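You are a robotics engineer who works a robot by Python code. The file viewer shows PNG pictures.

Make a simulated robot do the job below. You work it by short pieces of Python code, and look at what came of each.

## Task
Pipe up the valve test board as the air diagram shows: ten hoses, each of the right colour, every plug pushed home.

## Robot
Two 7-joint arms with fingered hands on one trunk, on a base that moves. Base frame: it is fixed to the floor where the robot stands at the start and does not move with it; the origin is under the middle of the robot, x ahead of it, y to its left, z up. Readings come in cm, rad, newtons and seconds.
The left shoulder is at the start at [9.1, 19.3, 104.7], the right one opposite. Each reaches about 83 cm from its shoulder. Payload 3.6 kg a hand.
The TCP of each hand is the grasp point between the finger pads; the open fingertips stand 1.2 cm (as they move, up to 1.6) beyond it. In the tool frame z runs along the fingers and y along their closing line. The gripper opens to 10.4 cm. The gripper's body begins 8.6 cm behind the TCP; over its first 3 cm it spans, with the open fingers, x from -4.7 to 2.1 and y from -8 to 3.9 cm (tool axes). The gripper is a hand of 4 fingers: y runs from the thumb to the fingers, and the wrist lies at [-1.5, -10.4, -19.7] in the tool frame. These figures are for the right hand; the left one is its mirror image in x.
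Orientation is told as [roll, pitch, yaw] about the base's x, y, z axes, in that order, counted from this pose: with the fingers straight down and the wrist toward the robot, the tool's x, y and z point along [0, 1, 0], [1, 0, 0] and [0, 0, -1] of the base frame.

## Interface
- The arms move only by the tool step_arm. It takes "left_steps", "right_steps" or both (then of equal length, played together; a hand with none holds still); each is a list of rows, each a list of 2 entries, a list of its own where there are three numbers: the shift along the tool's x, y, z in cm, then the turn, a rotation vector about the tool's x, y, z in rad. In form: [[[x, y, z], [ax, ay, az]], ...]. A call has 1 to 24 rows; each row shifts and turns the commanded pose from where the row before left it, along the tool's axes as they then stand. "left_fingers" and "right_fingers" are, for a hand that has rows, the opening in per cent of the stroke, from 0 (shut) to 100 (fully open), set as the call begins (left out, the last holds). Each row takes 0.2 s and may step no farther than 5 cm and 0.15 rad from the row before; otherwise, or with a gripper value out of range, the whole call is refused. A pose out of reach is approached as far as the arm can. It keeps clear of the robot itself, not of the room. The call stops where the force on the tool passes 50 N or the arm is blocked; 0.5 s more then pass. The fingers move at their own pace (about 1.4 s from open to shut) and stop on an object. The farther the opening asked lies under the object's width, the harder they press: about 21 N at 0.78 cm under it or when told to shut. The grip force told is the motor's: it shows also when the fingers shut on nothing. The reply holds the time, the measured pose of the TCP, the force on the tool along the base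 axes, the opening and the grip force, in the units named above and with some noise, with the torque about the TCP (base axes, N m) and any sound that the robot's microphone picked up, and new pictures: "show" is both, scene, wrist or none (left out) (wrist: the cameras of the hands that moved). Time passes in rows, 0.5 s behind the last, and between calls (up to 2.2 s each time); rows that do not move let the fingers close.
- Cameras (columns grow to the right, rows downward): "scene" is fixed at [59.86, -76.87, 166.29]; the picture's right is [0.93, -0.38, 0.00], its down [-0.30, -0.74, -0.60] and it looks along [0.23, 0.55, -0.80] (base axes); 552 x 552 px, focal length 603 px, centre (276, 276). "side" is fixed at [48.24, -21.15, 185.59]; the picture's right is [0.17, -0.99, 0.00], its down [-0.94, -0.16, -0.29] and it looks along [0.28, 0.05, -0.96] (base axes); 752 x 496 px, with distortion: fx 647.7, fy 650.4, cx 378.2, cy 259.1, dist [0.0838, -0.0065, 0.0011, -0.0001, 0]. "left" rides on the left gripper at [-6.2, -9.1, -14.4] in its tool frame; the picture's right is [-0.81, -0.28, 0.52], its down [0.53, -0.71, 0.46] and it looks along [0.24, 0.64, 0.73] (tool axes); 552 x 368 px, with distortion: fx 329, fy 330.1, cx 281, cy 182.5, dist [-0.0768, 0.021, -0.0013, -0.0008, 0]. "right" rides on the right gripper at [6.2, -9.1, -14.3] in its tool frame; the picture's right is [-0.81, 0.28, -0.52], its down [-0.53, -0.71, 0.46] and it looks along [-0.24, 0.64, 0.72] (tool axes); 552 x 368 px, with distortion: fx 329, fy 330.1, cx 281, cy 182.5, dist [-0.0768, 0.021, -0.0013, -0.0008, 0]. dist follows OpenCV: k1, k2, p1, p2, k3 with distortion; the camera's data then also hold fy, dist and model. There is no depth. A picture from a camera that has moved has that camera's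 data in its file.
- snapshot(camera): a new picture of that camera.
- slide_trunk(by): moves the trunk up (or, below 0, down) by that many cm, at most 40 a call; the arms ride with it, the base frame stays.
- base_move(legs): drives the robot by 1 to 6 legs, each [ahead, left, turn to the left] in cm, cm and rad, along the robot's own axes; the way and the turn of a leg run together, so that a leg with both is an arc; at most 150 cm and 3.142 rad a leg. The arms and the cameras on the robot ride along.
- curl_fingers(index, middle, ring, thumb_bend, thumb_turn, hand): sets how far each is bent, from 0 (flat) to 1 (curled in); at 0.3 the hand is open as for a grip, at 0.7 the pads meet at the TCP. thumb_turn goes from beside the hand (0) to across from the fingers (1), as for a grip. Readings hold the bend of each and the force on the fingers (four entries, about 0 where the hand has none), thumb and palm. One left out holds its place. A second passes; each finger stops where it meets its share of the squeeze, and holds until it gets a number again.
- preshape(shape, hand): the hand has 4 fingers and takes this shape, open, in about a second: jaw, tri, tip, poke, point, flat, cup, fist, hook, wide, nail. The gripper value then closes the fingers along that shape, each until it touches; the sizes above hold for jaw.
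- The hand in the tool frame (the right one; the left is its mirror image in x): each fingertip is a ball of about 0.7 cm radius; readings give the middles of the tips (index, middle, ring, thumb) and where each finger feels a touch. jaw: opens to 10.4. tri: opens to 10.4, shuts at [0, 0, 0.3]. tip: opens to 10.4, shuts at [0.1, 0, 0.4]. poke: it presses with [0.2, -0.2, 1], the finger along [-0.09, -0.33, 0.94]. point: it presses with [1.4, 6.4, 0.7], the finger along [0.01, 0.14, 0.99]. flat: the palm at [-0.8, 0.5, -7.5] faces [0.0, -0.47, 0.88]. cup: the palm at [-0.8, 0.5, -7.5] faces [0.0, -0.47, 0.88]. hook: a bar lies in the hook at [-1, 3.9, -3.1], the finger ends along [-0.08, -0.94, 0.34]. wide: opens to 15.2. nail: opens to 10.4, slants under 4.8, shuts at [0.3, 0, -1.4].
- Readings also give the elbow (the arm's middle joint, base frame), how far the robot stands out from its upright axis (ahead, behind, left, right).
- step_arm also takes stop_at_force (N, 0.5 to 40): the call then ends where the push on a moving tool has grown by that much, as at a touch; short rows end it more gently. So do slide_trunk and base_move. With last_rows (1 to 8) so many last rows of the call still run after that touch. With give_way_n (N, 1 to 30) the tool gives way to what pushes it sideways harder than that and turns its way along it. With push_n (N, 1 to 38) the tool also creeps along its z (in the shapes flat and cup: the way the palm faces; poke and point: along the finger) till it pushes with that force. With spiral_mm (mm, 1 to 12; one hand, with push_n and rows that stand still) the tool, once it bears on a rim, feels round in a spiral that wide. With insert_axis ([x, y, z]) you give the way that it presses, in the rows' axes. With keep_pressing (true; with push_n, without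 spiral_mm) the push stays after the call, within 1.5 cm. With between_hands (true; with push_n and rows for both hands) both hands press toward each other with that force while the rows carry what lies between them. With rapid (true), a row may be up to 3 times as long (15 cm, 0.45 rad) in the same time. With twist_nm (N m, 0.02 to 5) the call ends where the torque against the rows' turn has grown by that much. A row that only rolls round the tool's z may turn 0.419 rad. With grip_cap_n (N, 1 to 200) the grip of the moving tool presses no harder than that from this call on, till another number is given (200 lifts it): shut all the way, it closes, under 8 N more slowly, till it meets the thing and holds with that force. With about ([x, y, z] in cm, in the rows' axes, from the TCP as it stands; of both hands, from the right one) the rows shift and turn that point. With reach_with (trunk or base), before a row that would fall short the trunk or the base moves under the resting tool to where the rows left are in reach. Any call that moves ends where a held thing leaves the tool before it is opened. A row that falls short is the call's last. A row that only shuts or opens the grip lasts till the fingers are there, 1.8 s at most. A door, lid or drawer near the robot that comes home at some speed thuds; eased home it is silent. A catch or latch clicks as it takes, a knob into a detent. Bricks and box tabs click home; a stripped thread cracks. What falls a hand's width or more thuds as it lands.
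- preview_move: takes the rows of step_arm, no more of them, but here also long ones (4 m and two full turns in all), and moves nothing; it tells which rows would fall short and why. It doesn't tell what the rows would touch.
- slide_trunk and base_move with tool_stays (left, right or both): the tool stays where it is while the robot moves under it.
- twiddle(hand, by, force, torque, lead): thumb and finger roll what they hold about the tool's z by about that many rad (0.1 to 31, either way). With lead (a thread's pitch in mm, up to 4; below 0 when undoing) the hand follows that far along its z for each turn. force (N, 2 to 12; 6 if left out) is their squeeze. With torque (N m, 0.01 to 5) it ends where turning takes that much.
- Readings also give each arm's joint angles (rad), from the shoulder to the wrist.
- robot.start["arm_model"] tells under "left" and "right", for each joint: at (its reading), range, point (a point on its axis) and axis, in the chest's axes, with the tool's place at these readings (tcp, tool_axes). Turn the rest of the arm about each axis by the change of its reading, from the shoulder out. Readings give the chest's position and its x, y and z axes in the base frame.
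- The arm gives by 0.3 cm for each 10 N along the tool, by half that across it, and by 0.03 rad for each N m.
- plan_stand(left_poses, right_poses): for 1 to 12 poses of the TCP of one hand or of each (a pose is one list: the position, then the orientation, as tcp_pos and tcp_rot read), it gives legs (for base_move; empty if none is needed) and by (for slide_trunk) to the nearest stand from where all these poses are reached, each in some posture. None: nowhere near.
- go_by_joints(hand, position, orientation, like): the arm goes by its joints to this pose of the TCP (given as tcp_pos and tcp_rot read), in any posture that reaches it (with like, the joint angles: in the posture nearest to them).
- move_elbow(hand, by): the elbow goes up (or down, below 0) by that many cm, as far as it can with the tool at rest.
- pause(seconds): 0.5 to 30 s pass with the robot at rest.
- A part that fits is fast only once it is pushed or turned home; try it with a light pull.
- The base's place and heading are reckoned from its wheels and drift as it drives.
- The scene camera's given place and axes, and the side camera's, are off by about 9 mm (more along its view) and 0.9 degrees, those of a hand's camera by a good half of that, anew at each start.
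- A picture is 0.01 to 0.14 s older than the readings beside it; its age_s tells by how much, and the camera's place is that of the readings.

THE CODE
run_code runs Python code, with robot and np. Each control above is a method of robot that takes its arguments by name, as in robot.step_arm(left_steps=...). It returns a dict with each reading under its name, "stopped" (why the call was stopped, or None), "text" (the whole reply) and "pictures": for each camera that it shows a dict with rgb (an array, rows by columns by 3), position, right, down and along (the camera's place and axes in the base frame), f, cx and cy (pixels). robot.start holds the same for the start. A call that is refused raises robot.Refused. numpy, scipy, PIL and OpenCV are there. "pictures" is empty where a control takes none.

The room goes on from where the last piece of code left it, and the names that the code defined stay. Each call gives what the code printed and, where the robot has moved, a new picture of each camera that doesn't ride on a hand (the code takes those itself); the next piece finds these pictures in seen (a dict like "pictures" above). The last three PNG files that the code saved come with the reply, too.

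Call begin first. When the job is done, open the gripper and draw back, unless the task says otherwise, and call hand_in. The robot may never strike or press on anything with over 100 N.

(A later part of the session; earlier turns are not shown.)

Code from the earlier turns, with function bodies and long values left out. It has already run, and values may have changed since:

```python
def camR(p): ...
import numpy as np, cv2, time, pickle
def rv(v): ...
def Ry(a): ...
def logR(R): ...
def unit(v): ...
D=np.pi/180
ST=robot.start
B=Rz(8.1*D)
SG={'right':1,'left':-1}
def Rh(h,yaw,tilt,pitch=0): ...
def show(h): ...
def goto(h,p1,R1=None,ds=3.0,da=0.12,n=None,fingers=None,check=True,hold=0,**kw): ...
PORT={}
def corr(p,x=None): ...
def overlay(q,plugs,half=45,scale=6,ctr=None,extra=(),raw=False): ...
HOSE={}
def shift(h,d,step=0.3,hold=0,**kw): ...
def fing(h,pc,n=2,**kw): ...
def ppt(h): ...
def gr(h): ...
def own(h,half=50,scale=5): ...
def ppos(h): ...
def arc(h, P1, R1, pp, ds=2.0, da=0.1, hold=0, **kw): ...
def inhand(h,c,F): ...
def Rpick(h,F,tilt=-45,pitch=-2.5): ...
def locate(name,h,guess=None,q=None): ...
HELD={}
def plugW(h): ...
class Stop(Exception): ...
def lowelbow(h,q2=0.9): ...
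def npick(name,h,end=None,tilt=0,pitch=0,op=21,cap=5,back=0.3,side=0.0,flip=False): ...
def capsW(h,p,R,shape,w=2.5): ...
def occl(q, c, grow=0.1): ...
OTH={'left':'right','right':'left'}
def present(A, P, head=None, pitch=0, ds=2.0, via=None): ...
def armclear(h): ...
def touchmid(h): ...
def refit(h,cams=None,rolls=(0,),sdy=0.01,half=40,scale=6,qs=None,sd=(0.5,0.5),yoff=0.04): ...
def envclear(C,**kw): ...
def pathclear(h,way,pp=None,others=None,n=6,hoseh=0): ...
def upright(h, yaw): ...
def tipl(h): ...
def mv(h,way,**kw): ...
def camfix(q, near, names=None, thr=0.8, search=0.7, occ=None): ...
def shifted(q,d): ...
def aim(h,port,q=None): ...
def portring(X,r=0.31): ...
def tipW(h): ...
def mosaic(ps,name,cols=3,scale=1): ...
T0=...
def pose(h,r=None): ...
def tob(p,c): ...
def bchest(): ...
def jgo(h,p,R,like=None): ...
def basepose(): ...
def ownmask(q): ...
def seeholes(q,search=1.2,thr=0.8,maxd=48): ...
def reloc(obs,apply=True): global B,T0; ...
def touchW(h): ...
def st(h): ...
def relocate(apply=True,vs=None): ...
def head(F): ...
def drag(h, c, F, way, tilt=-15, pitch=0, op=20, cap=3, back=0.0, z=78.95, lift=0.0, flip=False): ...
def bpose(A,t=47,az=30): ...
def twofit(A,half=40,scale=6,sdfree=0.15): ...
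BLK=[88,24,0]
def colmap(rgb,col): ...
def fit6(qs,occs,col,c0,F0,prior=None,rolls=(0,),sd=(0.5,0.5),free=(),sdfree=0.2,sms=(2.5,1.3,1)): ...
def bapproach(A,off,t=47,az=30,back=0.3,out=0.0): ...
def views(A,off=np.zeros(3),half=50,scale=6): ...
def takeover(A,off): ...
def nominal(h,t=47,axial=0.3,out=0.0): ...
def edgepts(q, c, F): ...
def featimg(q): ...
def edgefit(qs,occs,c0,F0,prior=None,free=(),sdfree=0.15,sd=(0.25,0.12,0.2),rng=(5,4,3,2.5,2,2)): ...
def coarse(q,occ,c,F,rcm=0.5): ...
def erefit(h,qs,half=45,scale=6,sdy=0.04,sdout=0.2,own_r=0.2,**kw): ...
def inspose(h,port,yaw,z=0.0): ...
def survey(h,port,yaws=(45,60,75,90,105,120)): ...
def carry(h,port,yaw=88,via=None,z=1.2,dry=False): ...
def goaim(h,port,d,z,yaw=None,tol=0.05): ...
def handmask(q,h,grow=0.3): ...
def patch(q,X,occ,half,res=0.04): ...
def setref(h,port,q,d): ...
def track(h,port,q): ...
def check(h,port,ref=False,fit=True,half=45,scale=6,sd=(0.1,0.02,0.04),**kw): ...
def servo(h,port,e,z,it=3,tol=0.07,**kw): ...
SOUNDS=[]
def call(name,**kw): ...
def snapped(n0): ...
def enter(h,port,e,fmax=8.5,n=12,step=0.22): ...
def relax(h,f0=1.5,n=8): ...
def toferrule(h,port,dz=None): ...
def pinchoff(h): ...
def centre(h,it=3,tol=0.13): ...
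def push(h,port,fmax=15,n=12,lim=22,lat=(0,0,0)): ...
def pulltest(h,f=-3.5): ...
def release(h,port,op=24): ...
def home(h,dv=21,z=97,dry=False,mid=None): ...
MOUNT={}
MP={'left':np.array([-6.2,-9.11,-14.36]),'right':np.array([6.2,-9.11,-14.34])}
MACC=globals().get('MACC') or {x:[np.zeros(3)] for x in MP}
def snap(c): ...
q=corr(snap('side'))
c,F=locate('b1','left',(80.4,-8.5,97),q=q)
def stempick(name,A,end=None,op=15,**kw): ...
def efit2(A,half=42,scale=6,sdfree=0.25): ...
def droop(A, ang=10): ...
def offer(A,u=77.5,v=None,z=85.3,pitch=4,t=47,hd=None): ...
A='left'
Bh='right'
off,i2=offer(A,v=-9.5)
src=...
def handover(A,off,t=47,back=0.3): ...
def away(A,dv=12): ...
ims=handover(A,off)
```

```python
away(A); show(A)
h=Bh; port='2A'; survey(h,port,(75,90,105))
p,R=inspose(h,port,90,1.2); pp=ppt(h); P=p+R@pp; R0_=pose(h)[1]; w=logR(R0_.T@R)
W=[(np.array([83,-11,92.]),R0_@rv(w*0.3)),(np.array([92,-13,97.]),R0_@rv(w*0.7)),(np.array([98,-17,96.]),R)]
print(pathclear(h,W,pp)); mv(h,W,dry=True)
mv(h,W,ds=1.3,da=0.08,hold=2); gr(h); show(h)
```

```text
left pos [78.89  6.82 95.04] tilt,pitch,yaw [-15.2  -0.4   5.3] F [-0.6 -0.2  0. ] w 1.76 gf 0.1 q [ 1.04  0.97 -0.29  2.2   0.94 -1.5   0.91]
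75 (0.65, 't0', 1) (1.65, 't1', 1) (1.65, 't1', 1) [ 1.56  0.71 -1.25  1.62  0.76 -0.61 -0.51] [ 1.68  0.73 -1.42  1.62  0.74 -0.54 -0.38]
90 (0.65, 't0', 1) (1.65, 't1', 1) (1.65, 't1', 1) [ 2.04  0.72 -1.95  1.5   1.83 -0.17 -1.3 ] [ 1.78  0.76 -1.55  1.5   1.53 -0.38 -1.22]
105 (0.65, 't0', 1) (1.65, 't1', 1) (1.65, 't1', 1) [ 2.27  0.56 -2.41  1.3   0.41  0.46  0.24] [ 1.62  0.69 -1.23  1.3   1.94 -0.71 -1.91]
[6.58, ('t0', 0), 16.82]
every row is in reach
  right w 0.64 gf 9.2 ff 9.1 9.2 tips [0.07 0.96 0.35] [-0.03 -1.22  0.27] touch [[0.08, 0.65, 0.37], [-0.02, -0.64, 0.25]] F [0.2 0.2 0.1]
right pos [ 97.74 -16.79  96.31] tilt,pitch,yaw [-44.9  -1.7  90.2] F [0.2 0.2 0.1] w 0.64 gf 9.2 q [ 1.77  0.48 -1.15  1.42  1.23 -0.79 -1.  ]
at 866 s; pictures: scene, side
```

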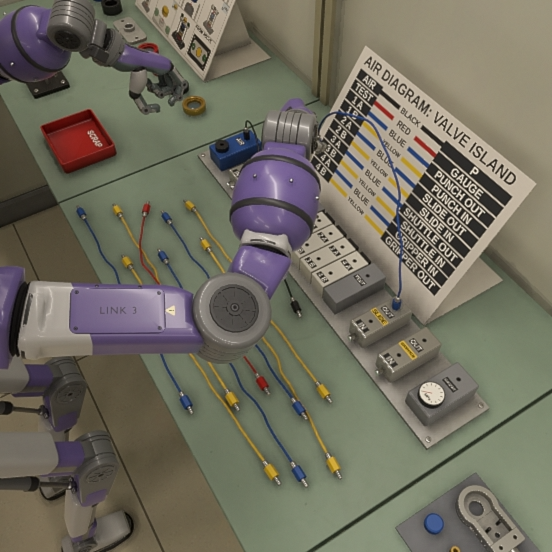

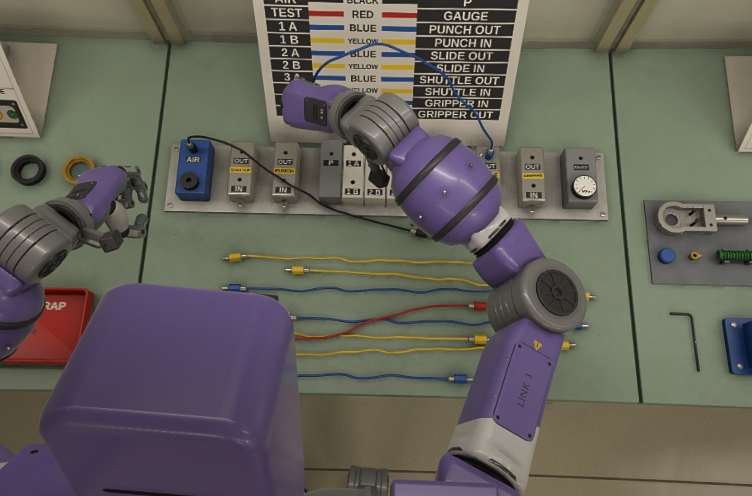

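```python
p,R=inspose(h,port,80,1.2); P=p+R@ppt(h)
mv(h,[(P+[1.5,1,4],R),(P,R)],ds=1.2,da=0.08,hold=2); gr(h); show(h)
e,d,im=check(h,port,ref=True,sd=(0.12,0.04,0.04)); ims=[im]
e,d,i2=servo(h,port,e,0.3,it=2,tol=0.1); ims+=i2
mosaic(ims,'a.png',3)
```

```text
right w 0.62 gf 8.9 ff 9.2 9.0 tips [0.07 0.96 0.35] [-0.03 -1.22  0.27] touch [[0.17, 0.59, 0.35], [0.01, -0.68, 0.3]] F [ 0.1  0.3 -0.4]
right pos [ 94.78 -26.21  86.41] tilt,pitch,yaw [-44.9  -1.9  80. ] F [ 0.1  0.3 -0.4] w 0.62 gf 8.9 q [ 1.53  0.71 -1.16  1.61  0.96 -0.62 -0.77]
   efit right ang 43.9 ydev -0.8 | axial 0.12 out -0.15 y 0.13 | off-flat -0.9 e 0.54 n 53 []
   cam shift [-0.04  0.   -0.02] ['P', '1A', '1B', '2A', '2B', '3A', '3B'] tip-port [-0.17  0.14  1.2 ] axis [ 0.021  0.016 -1.   ]
   efit right ang 44.0 ydev -0.7 | axial 0.14 out -0.14 y 0.14 | off-flat -1.2 e 0.50 n 54 []
   cam shift [ 0.01 -0.05 -0.03] 0.97 tip-port [0.09 0.03 0.3 ] axis [ 0.02   0.018 -1.   ]
at 872 s; pictures: scene, side, a.png
```

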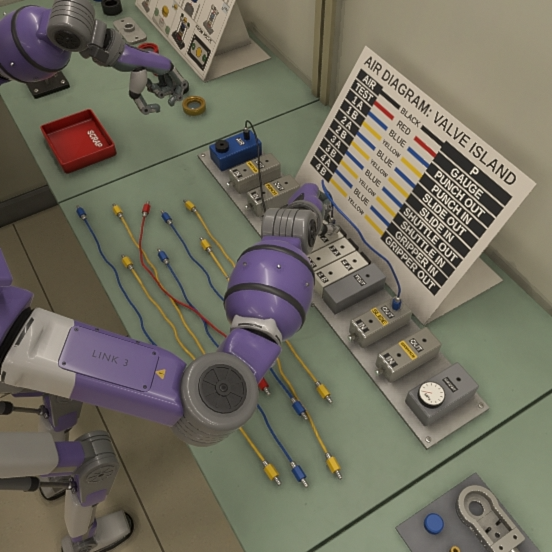

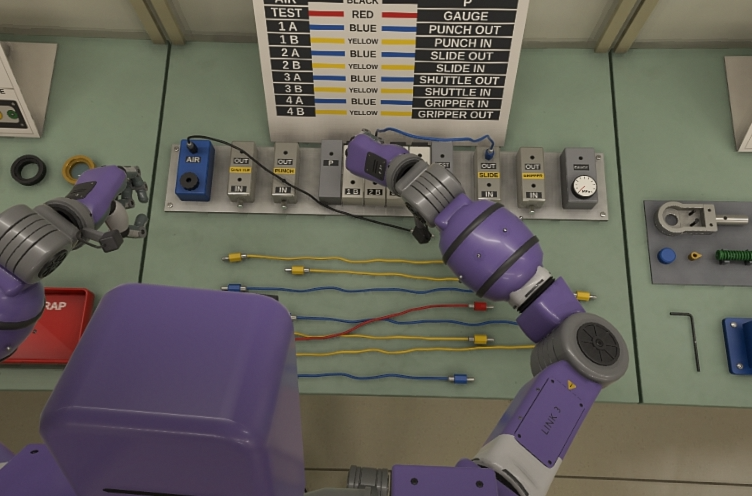

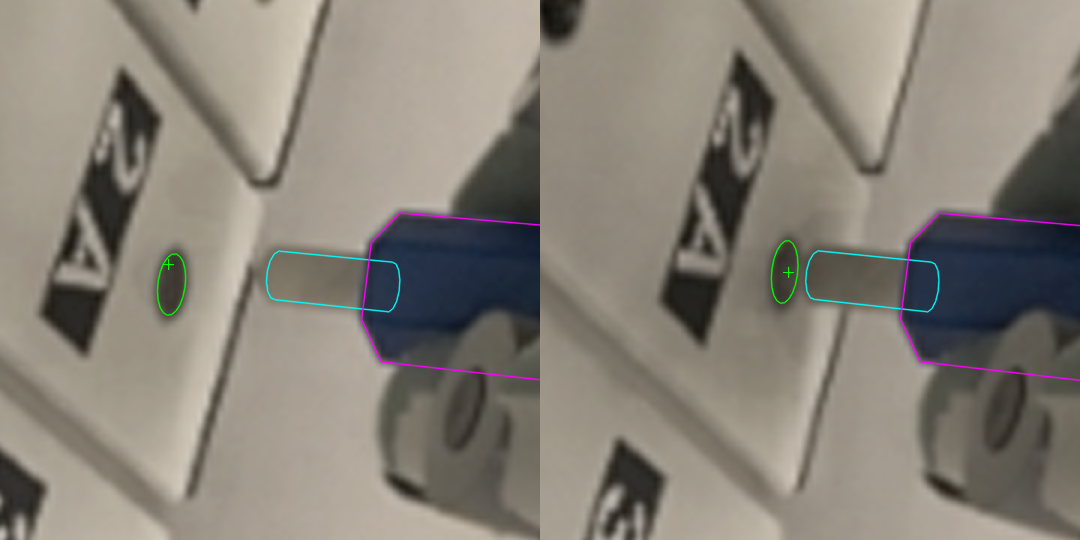

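```python
src='''
def finish(h,port,e):
    e,d,ims=enter(h,port,e); ims=ims[-2:]; n0=len(SOUNDS)
    if e[2]>-0.4: print('   NOT IN',e); return False,ims
    ims+=toferrule(h,port); centre(h); r=pinchoff(h); lat=(PORT[port]-d-r[0])*[1,1,0]*0.5
    if np.linalg.norm(lat)>0.25: lat=unit(lat)*0.25
    ok=push(h,port,lat=lat); ims.append(own(h,50,5)); return ok,ims
'''
open('lib39.py','w').write(src); exec(src)
ok,ims=finish(h,port,e); print(ok)
if ok: ims.append(release(h,port))
mosaic(ims,'a.png',3)
```

```text
tip [0.15 0.05 0.04] F [-0.2  0.  -0.9] w 0.62 0.96
   tip [ 0.11  0.03 -0.11] F [-0.5  0.1  0.6] w 0.62 0.97
   tip [ 0.12  0.03 -0.35] F [0.4 0.2 2.9] w 0.62 0.96
   tip [ 0.03  0.01 -0.45] F [0.9 0.7 3.8] w 0.62 0.96
   tip [ 0.12  0.09 -0.69] F [0.6 0.  4. ] w 0.62 0.96
   tip [ 0.3   0.13 -0.83] F [0.5 0.6 5.5] w 0.61 0.96
   tip [ 0.21  0.14 -0.91] F [0.  0.5 7.3] w 0.61 0.96
   tip [ 0.21  0.14 -0.98] F [-0.1 -0.5 10. ] w 0.62 0.96
   pp [ 95.06 -26.33  85.65] F [0.1 0.3 0.4] w 0.67 ff 3.4 3.0 touch [ 95.11 -25.78  85.5 ] [ 94.9  -26.75  85.53]
   pinch off [-0.07  0.01  0.  ] span 0.99
   pp [ 95.   -26.28  85.48] F [0.2 1.1 3.8] w 0.59 ff 9.0 7.4 touch [ 95.08 -25.74  85.26] [ 94.9  -26.65  85.56]
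   pp [ 95.02 -26.35  85.48] F [0.5 0.7 7.3] w 0.64 ff 10.6 8.2 touch [ 95.1  -25.71  85.23] [ 94.93 -26.8   85.47]
   pp [ 95.05 -26.35  85.45] F [ 0.3 -0.1 11.3] w 0.59 ff 11.1 9.8 touch [ 95.14 -25.82  85.24] [ 95.05 -26.8   85.38]
   pp [ 95.13 -26.27  85.38] F [-0.1 -0.3 13.9] w 0.64 ff 11.3 10.8 touch [ 95.21 -25.71  85.17] [ 95.12 -26.69  85.32]
  [ heard: snap ]
   pp [ 95.13 -26.39  85.05] F [ 0.2 -1.4 14.3] w 0.56 ff 11.3 11.6 touch [ 95.2  -25.77  84.77] [ 95.04 -26.79  85.01]
True
   pull [ 0.6  0.8 -2.5] rise 0.92
right pos [ 88.56 -25.35  93.2 ] tilt,pitch,yaw [-45.1  -2.2  80. ] F [ 0.4  1.2 -0.2] w 2.43 gf 0.1 q [ 1.54  0.84 -1.09  1.97  0.86 -0.82 -0.54]
at 915 s; pictures: scene, side, a.png
```

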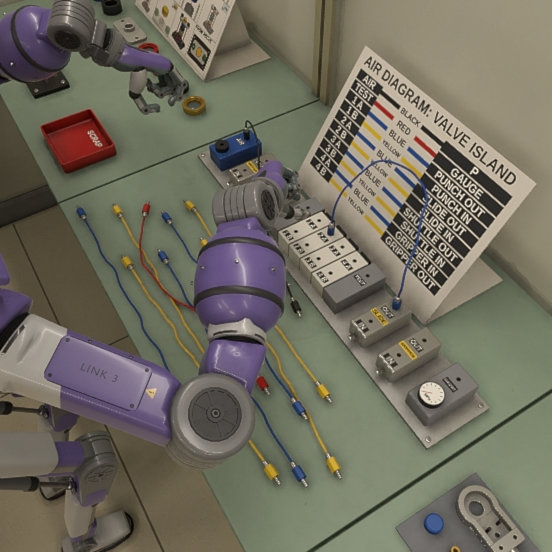

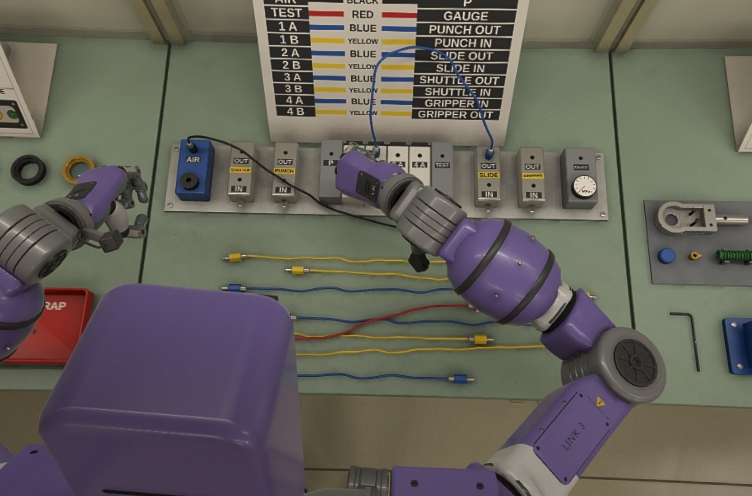

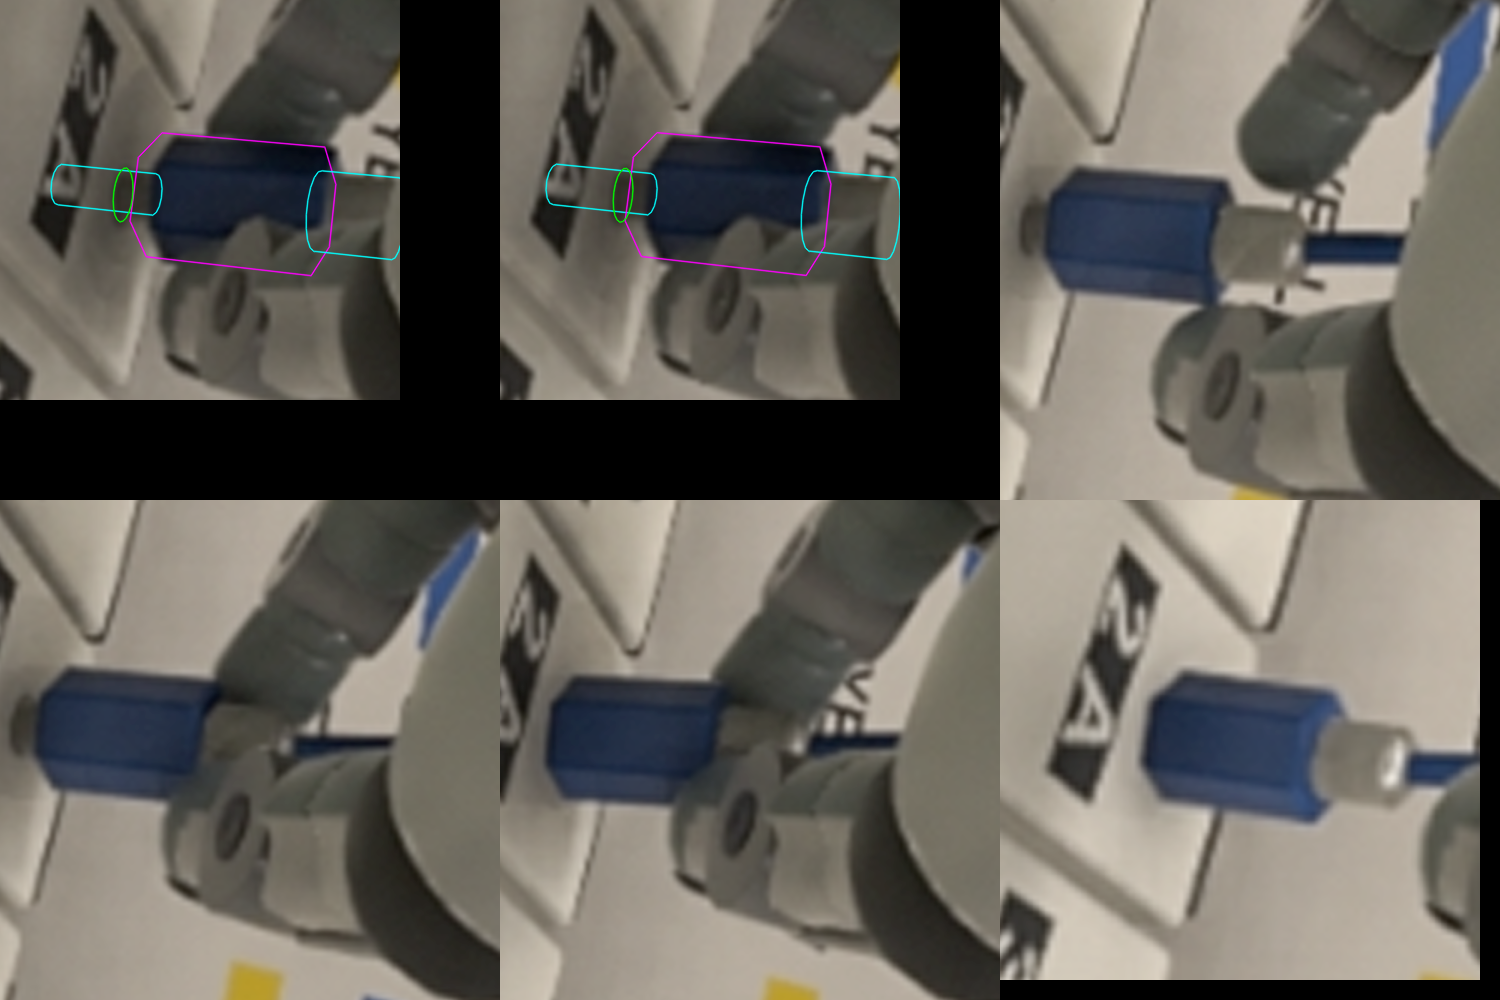

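```python
home('right',dv=30,z=94,mid=(84,-36,96))
q=corr(snap('side')); BLK[2]=1; c,F=locate('k','right',(82.1,-34.4,-105),q=q)
ims=[overlay(q,[(c,F)],30,8)]
ims+=drag('right',c,F,[(80.2,-33.5,-95)],pitch=-8,op=18,lift=0.0,tilt=-15,back=0.1)
goto('right',[84,-46,90],Rh('right',0,10,0))
q=corr(snap('side')); c,F=locate('k','right',(80.2,-33.5,-95),q=q); ims+=[overlay(q,[(c,F)],40,6)]; BLK[2]=0
mosaic(ims,'a.png',3)
```

```text
right pos [ 80.03 -45.73  94.4 ] tilt,pitch,yaw [15.1 -0.1  0.1] F [-0.9  0.5 -0.1] w 2.43 gf 0.0 q [ 0.93  0.99 -0.08  2.    1.11 -1.42  0.52]
   k right [ 82.17 -34.57  78.64] heading -103.1 e 0.24
   clearance (0.22, 't0', 0)
   tips z [79.29 78.97]
  right w 0.68 gf 2.7 ff 3.0 2.7 tips [0.1  1.17 0.35] [ 0.   -1.06  0.33] touch [[0.13, 0.69, 0.6], [0.09, -0.53, 0.63]] F [-0.1  0.1  0.7]
  right w 0.87 gf 2.6 ff 3.5 2.7 tips [0.08 1.03 0.48] [ 0.   -1.06  0.33] touch [[0.03, 0.73, 0.6], [0.09, -0.54, 0.61]] F [ 0.2 -0.4  1.4]
   k right [ 80.4  -33.53  78.64] heading -97.6 e 0.26
at 935 s; pictures: scene, side, a.png
```

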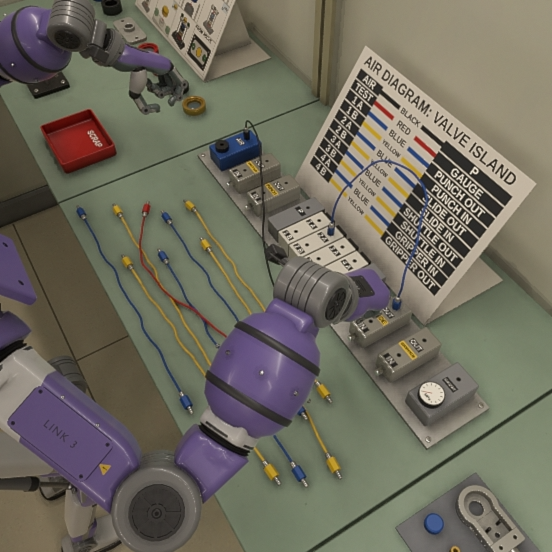

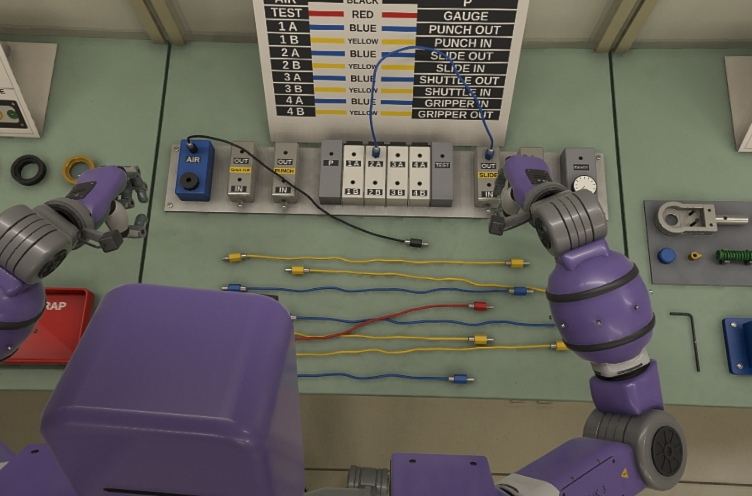

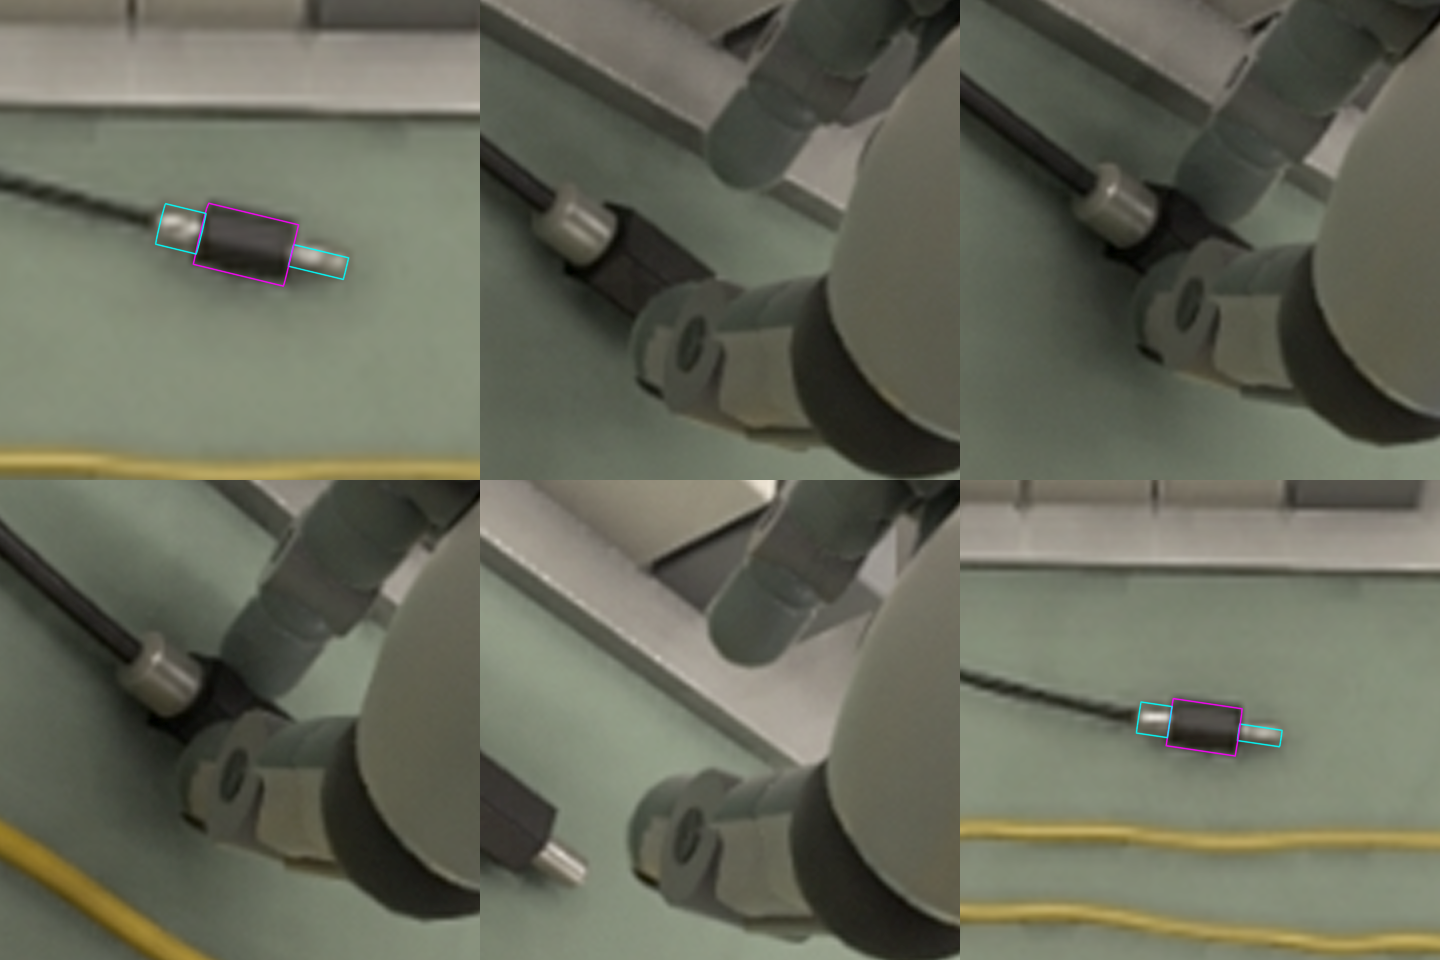

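```python
A='right'; Bh='left'
ims=[stempick('k',A)]
off,i2=offer(A,v=-31); ims+=i2
off,i2=twofit(A); ims+=i2
off,i2=efit2(A); ims+=i2
mosaic(ims,'a.png',3)
```

```text
pick clearance (1.29, 'i1', 0)
   touch tips z [78.68 78.82] mid off [-0.07  0.05  0.11] [[0.53, 1.13, -0.7], None, None, None]
   shut tips z [78.69 78.73]
  right w 0.20 gf 4.6 ff 7.3 4.2 tips [ 0.46  0.63 -1.43] [ 0.32 -1.14 -1.47] touch [[0.57, 0.43, -1.05], [0.29, -0.51, -1.37]] F [ 0.3 -0.6  3. ]
  right w 0.14 gf 5.0 ff 3.4 3.3 tips [ 0.46  0.63 -1.43] [ 0.32 -1.14 -1.47] touch [[0.39, 0.12, -1.3], [0.29, -0.5, -1.36]] F [-0.1  0.2 -0.1]
  right w 0.02 gf 7.9 ff 6.9 6.7 tips [ 0.38  0.46 -1.4 ] [ 0.28 -0.95 -1.52] touch [[0.32, 0.11, -1.29], [0.16, -0.46, -1.38]] F [-0.3 -0.4 -0.2]
  right w 0.01 gf 8.0 ff 6.9 6.7 tips [ 0.31  0.44 -1.33] [ 0.28 -0.95 -1.52] touch [[0.3, 0.14, -1.35], [0.2, -0.47, -1.36]] F [-0.  -0.3 -0.2]
   B path [8.21, ('t0', 0), 4.9]
   armclear 4.2
   efit right ang -101.9 ydev 11.9 | axial -1.59 out 0.24 y -0.32 | off-flat 24.4 e 0.31 n 120 pitch 5.7 head -77.7 B offset [-0.08 -0.04 -0.1 ]
   fit right ang -100.0 ydev 12.3 | axial -1.58 out 0.31 y -0.32 | off-flat 25.7 e 0.0311 pitch 3.8 B offset [-0.1  -0.11 -0.05] [0.2 0.3]
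   efit right ang -101.3 ydev 12.3 | axial -1.60 out 0.25 y -0.33 | off-flat 24.7 e 0.32 n 120 pitch 5.1 head -77.4 B offset [-0.09 -0.03 -0.12]
at 959 s; pictures: scene, side, a.png
```

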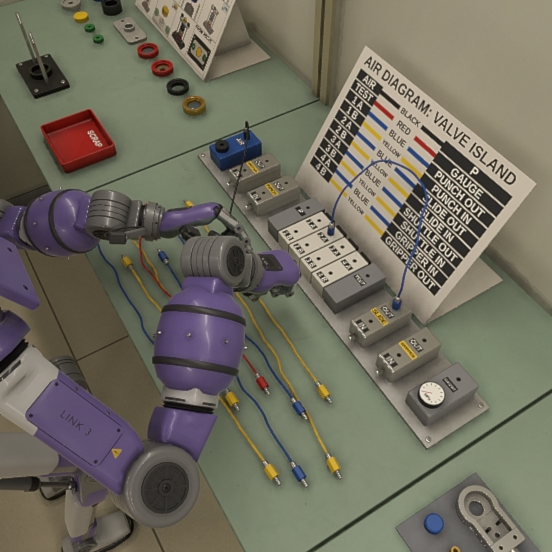

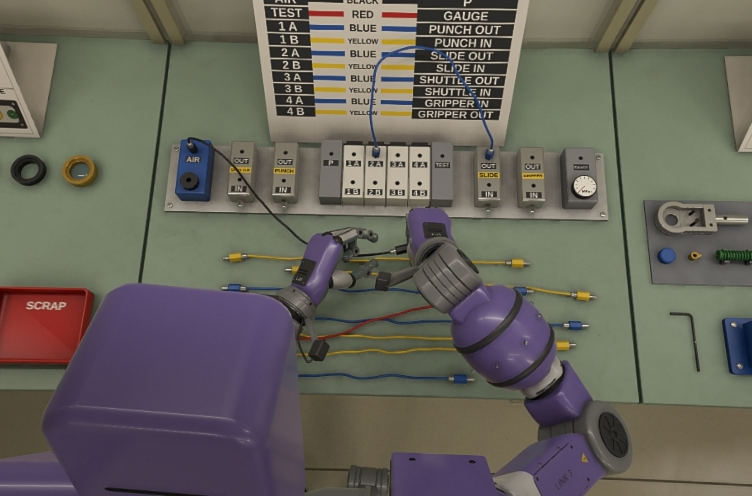

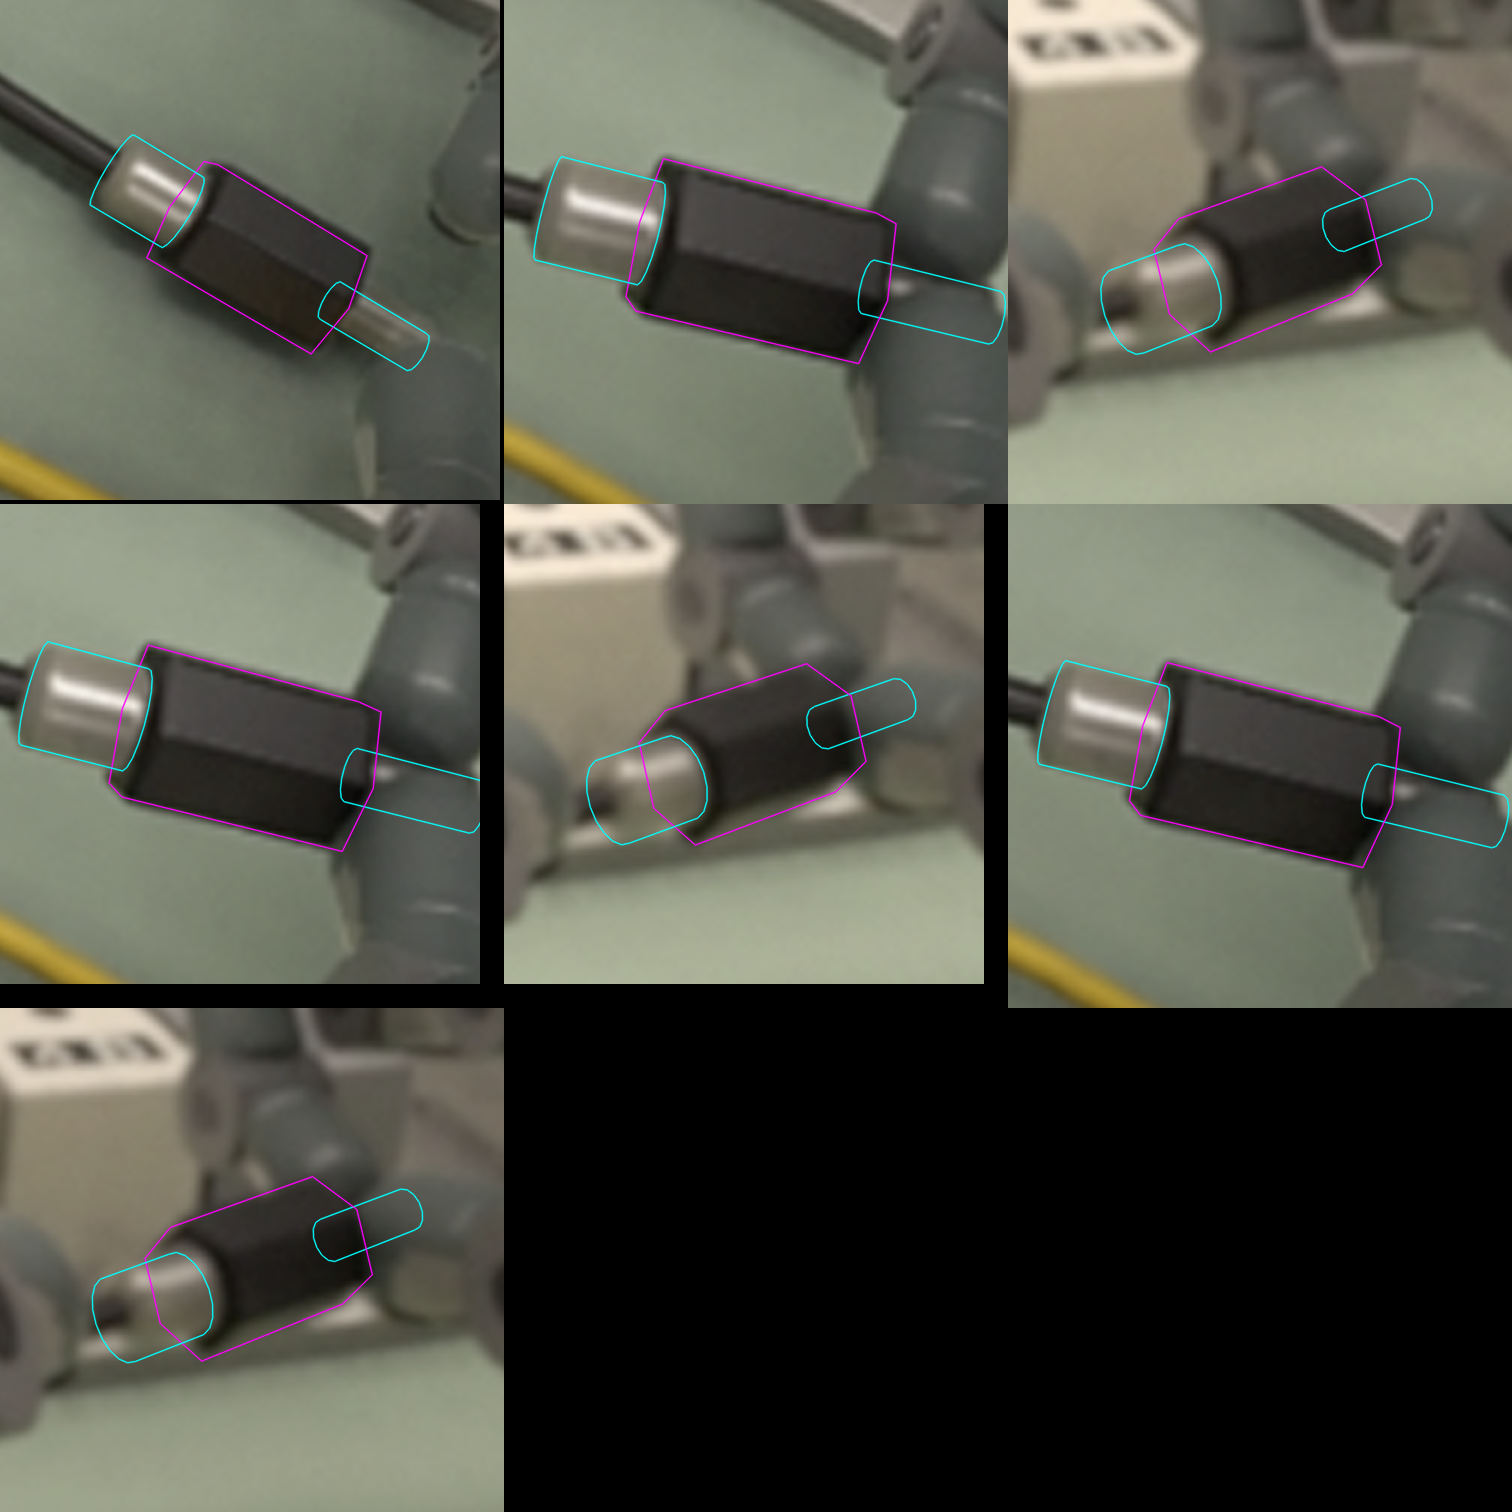

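```python
ims=handover(A,off)
mosaic(ims,'a.png',3)
```

```text
az 34 clear (0.7, 't1', 't0') (5.05, 't0', 0)
   armclear 2.3
  left w 1.07 gf 3.1 ff 3.0 2.4 tips [-0.06  1.28  0.48] [-0.07 -1.1   0.31] touch [[-0.15, 0.82, 0.37], [0.0, -0.49, 0.28]] F [0.2 0.3 0.1]
  right w 0.04 gf 7.9 ff 6.7 7.3 tips [ 0.4   0.5  -1.47] [ 0.18 -1.01 -1.45] touch [[0.33, 0.14, -1.26], [0.27, -0.52, -1.37]] F [-0.4 -0.2 -0.4]
  left w 0.97 gf 9.3 ff 8.3 8.3 tips [-0.1   1.16  0.44] [-0.01 -0.99  0.28] touch [[-0.15, 0.76, 0.35], [0.04, -0.39, 0.28]] F [0.  0.1 0.1]
  left w 0.97 gf 8.7 ff 8.3 8.3 tips [-0.1   1.16  0.44] [-0.01 -0.99  0.28] touch [[-0.14, 0.74, 0.4], [0.03, -0.56, 0.38]] F [-0.4  0.9  1.1]
   efit left ang 51.0 ydev -3.6 | axial 0.08 out -0.01 y 0.05 | off-flat 6.4 e 0.30 n 105 [array([-0.03, -0.24, -0.  ])]
at 970 s; pictures: scene, side, a.png
```

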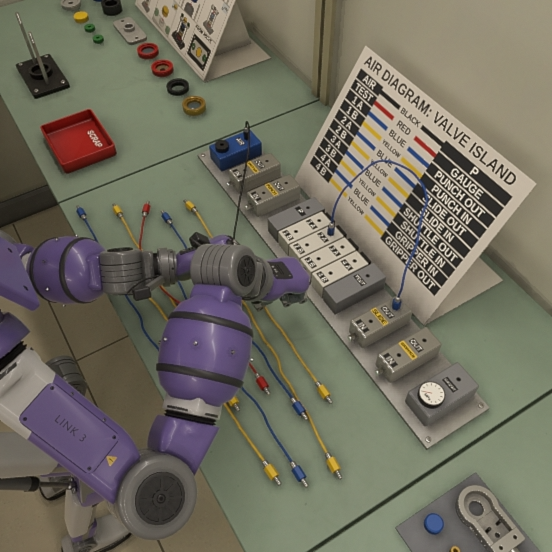

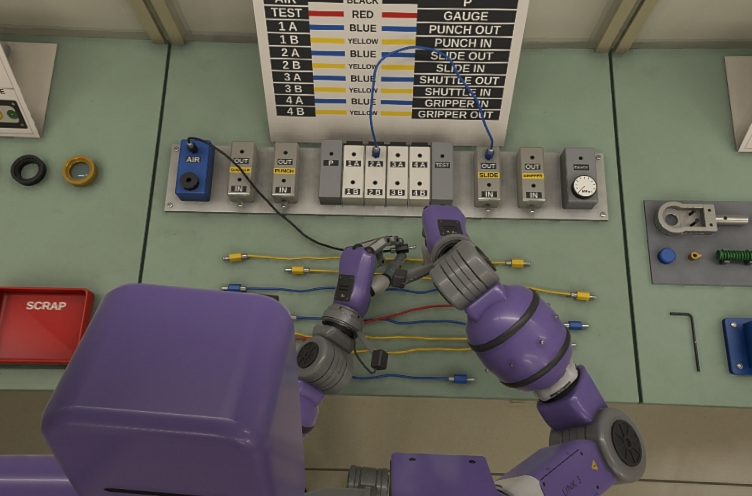

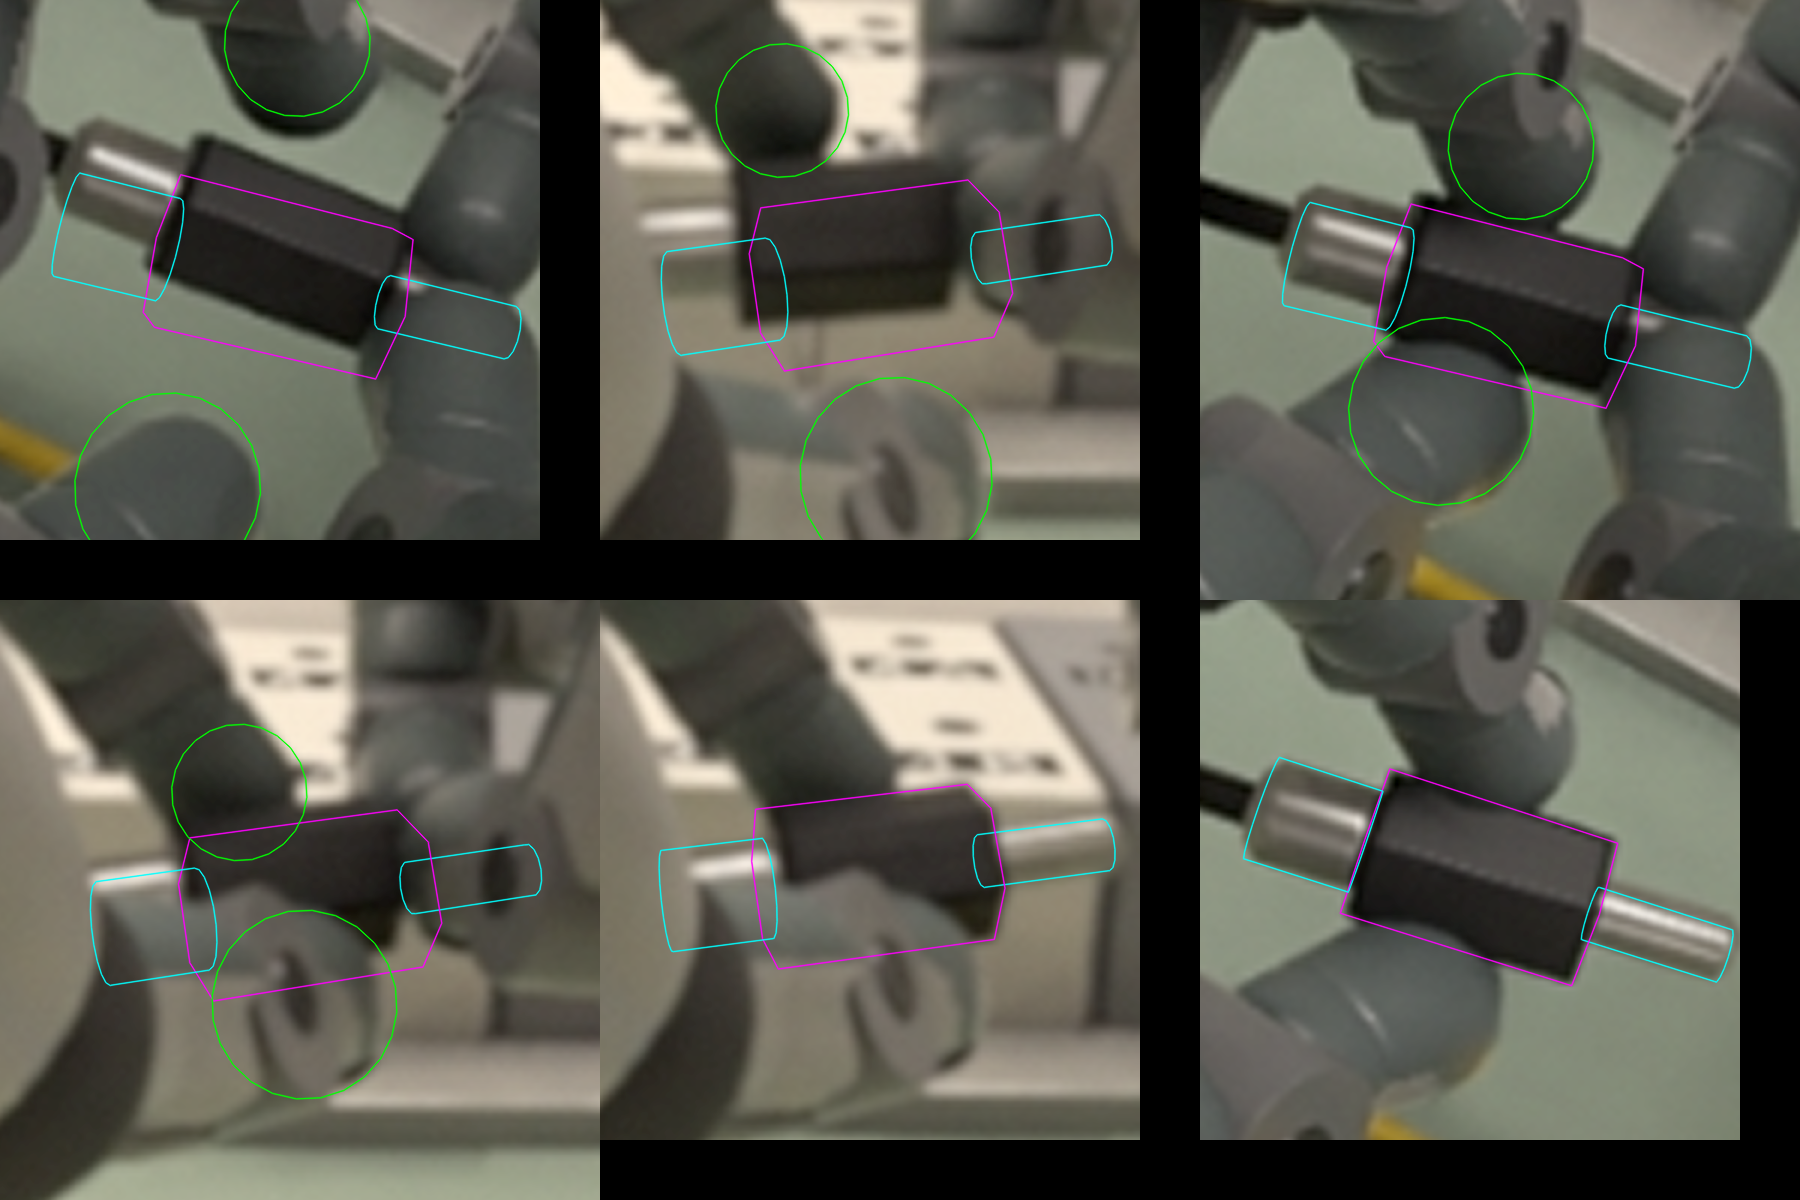

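```python
src='''
def over(h,port,yaw=82,way=None,z=1.2):
    p,R=inspose(h,port,yaw,z); pp=ppt(h); P=p+R@pp; R0_=pose(h)[1]; w=logR(R0_.T@R)
    W=[(np.array(X,float),R0_@rv(w*s)) for X,s in way]+[(P+[1.0,0,4],R),(P,R)]
    print('   path',pathclear(h,W,pp,hoseh=12)); mv(h,W,ds=1.3,da=0.08,hold=2); gr(h); show(h)
def aimat(h,port):
    e,d,im=check(h,port,ref=True,sd=(0.12,0.04,0.04)); ims=[im]; a=plugW(h)[1][:,2]
    if np.linalg.norm(a[:2])>0.045:
        R=pose(h)[1]; Rn=rv(np.cross(a,[0,0,-1.]))@R; arc(h,tipW(h),Rn,tipl(h),hold=2); e,d,im=check(h,port); ims.append(im)
    e,d,i2=servo(h,port,e,0.3,it=3,tol=0.11); return e,d,ims+i2
'''
open('lib40.py','w').write(src); exec(src)
away(A); show(A)
h=Bh; port='P'; survey(h,port,(70,80,90))
over(h,port,80,[((82,-28,92),0.3),((90,-23,97),0.7),((97.5,-19,96),1)])
e,d,ims=aimat(h,port)
mosaic(ims,'a.png',3)
```

```text
right pos [ 79.01 -46.96  95.1 ] tilt,pitch,yaw [15.  -0.2 -4.8] F [-0.1  0.   0.4] w 1.61 gf 0.1 q [ 0.87  0.98  0.02  2.05  1.07 -1.47  0.59]
70 (0.66, 't0', 1) (1.47, 't1', 1) (1.47, 't1', 1) [ 1.62  0.39 -1.42  1.57  0.2  -0.82  0.06] [ 1.66  0.39 -1.47  1.57  0.21 -0.82  0.11]
80 (0.66, 't0', 1) (1.47, 't1', 1) (1.47, 't1', 1) [ 1.75  0.46 -1.59  1.56  0.33 -0.59  0.04] [ 1.66  0.45 -1.46  1.56  0.37 -0.61 -0.11]
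90 (0.66, 't0', 1) (1.47, 't1', 1) (1.47, 't1', 1) [ 1.94  0.48 -1.84  1.52  0.38 -0.3   0.11] [ 1.72  0.5  -1.52  1.52  0.67 -0.41 -0.42]
   path [2.66, ('t0', 1), 17.84]
  left w 1.02 gf 9.2 ff 8.4 8.2 tips [-0.11  1.34  0.39] [ 0.03 -1.07  0.23] touch [[-0.03, 0.84, 0.23], [-0.04, -0.47, 0.33]] F [ 0.1 -0.1 -0.1]
left pos [ 94.82 -18.71  86.34] tilt,pitch,yaw [ 51.   -3.7 -80.2] F [ 0.1 -0.1 -0.1] w 1.02 gf 9.2 q [ 1.66  0.46 -1.42  1.57  0.4  -0.63 -0.15]
   efit left ang 50.3 ydev -2.7 | axial 0.11 out 0.04 y 0.02 | off-flat 4.8 e 0.46 n 50 []
   cam shift [-0.08  0.07 -0.03] ['P', '1A', '1B', '2B', '3A', '3B'] tip-port [-0.   -0.21  1.05] axis [ 0.014 -0.015 -1.   ]
   efit left ang 50.5 ydev -1.8 | axial 0.12 out 0.02 y -0.01 | off-flat 4.6 e 0.44 n 50 []
   cam shift [ 0.01  0.06 -0.05] 0.96 tip-port [-0.   -0.04  0.32] axis [ 0.013 -0.03  -0.999]
at 983 s; pictures: scene, side, a.png
```

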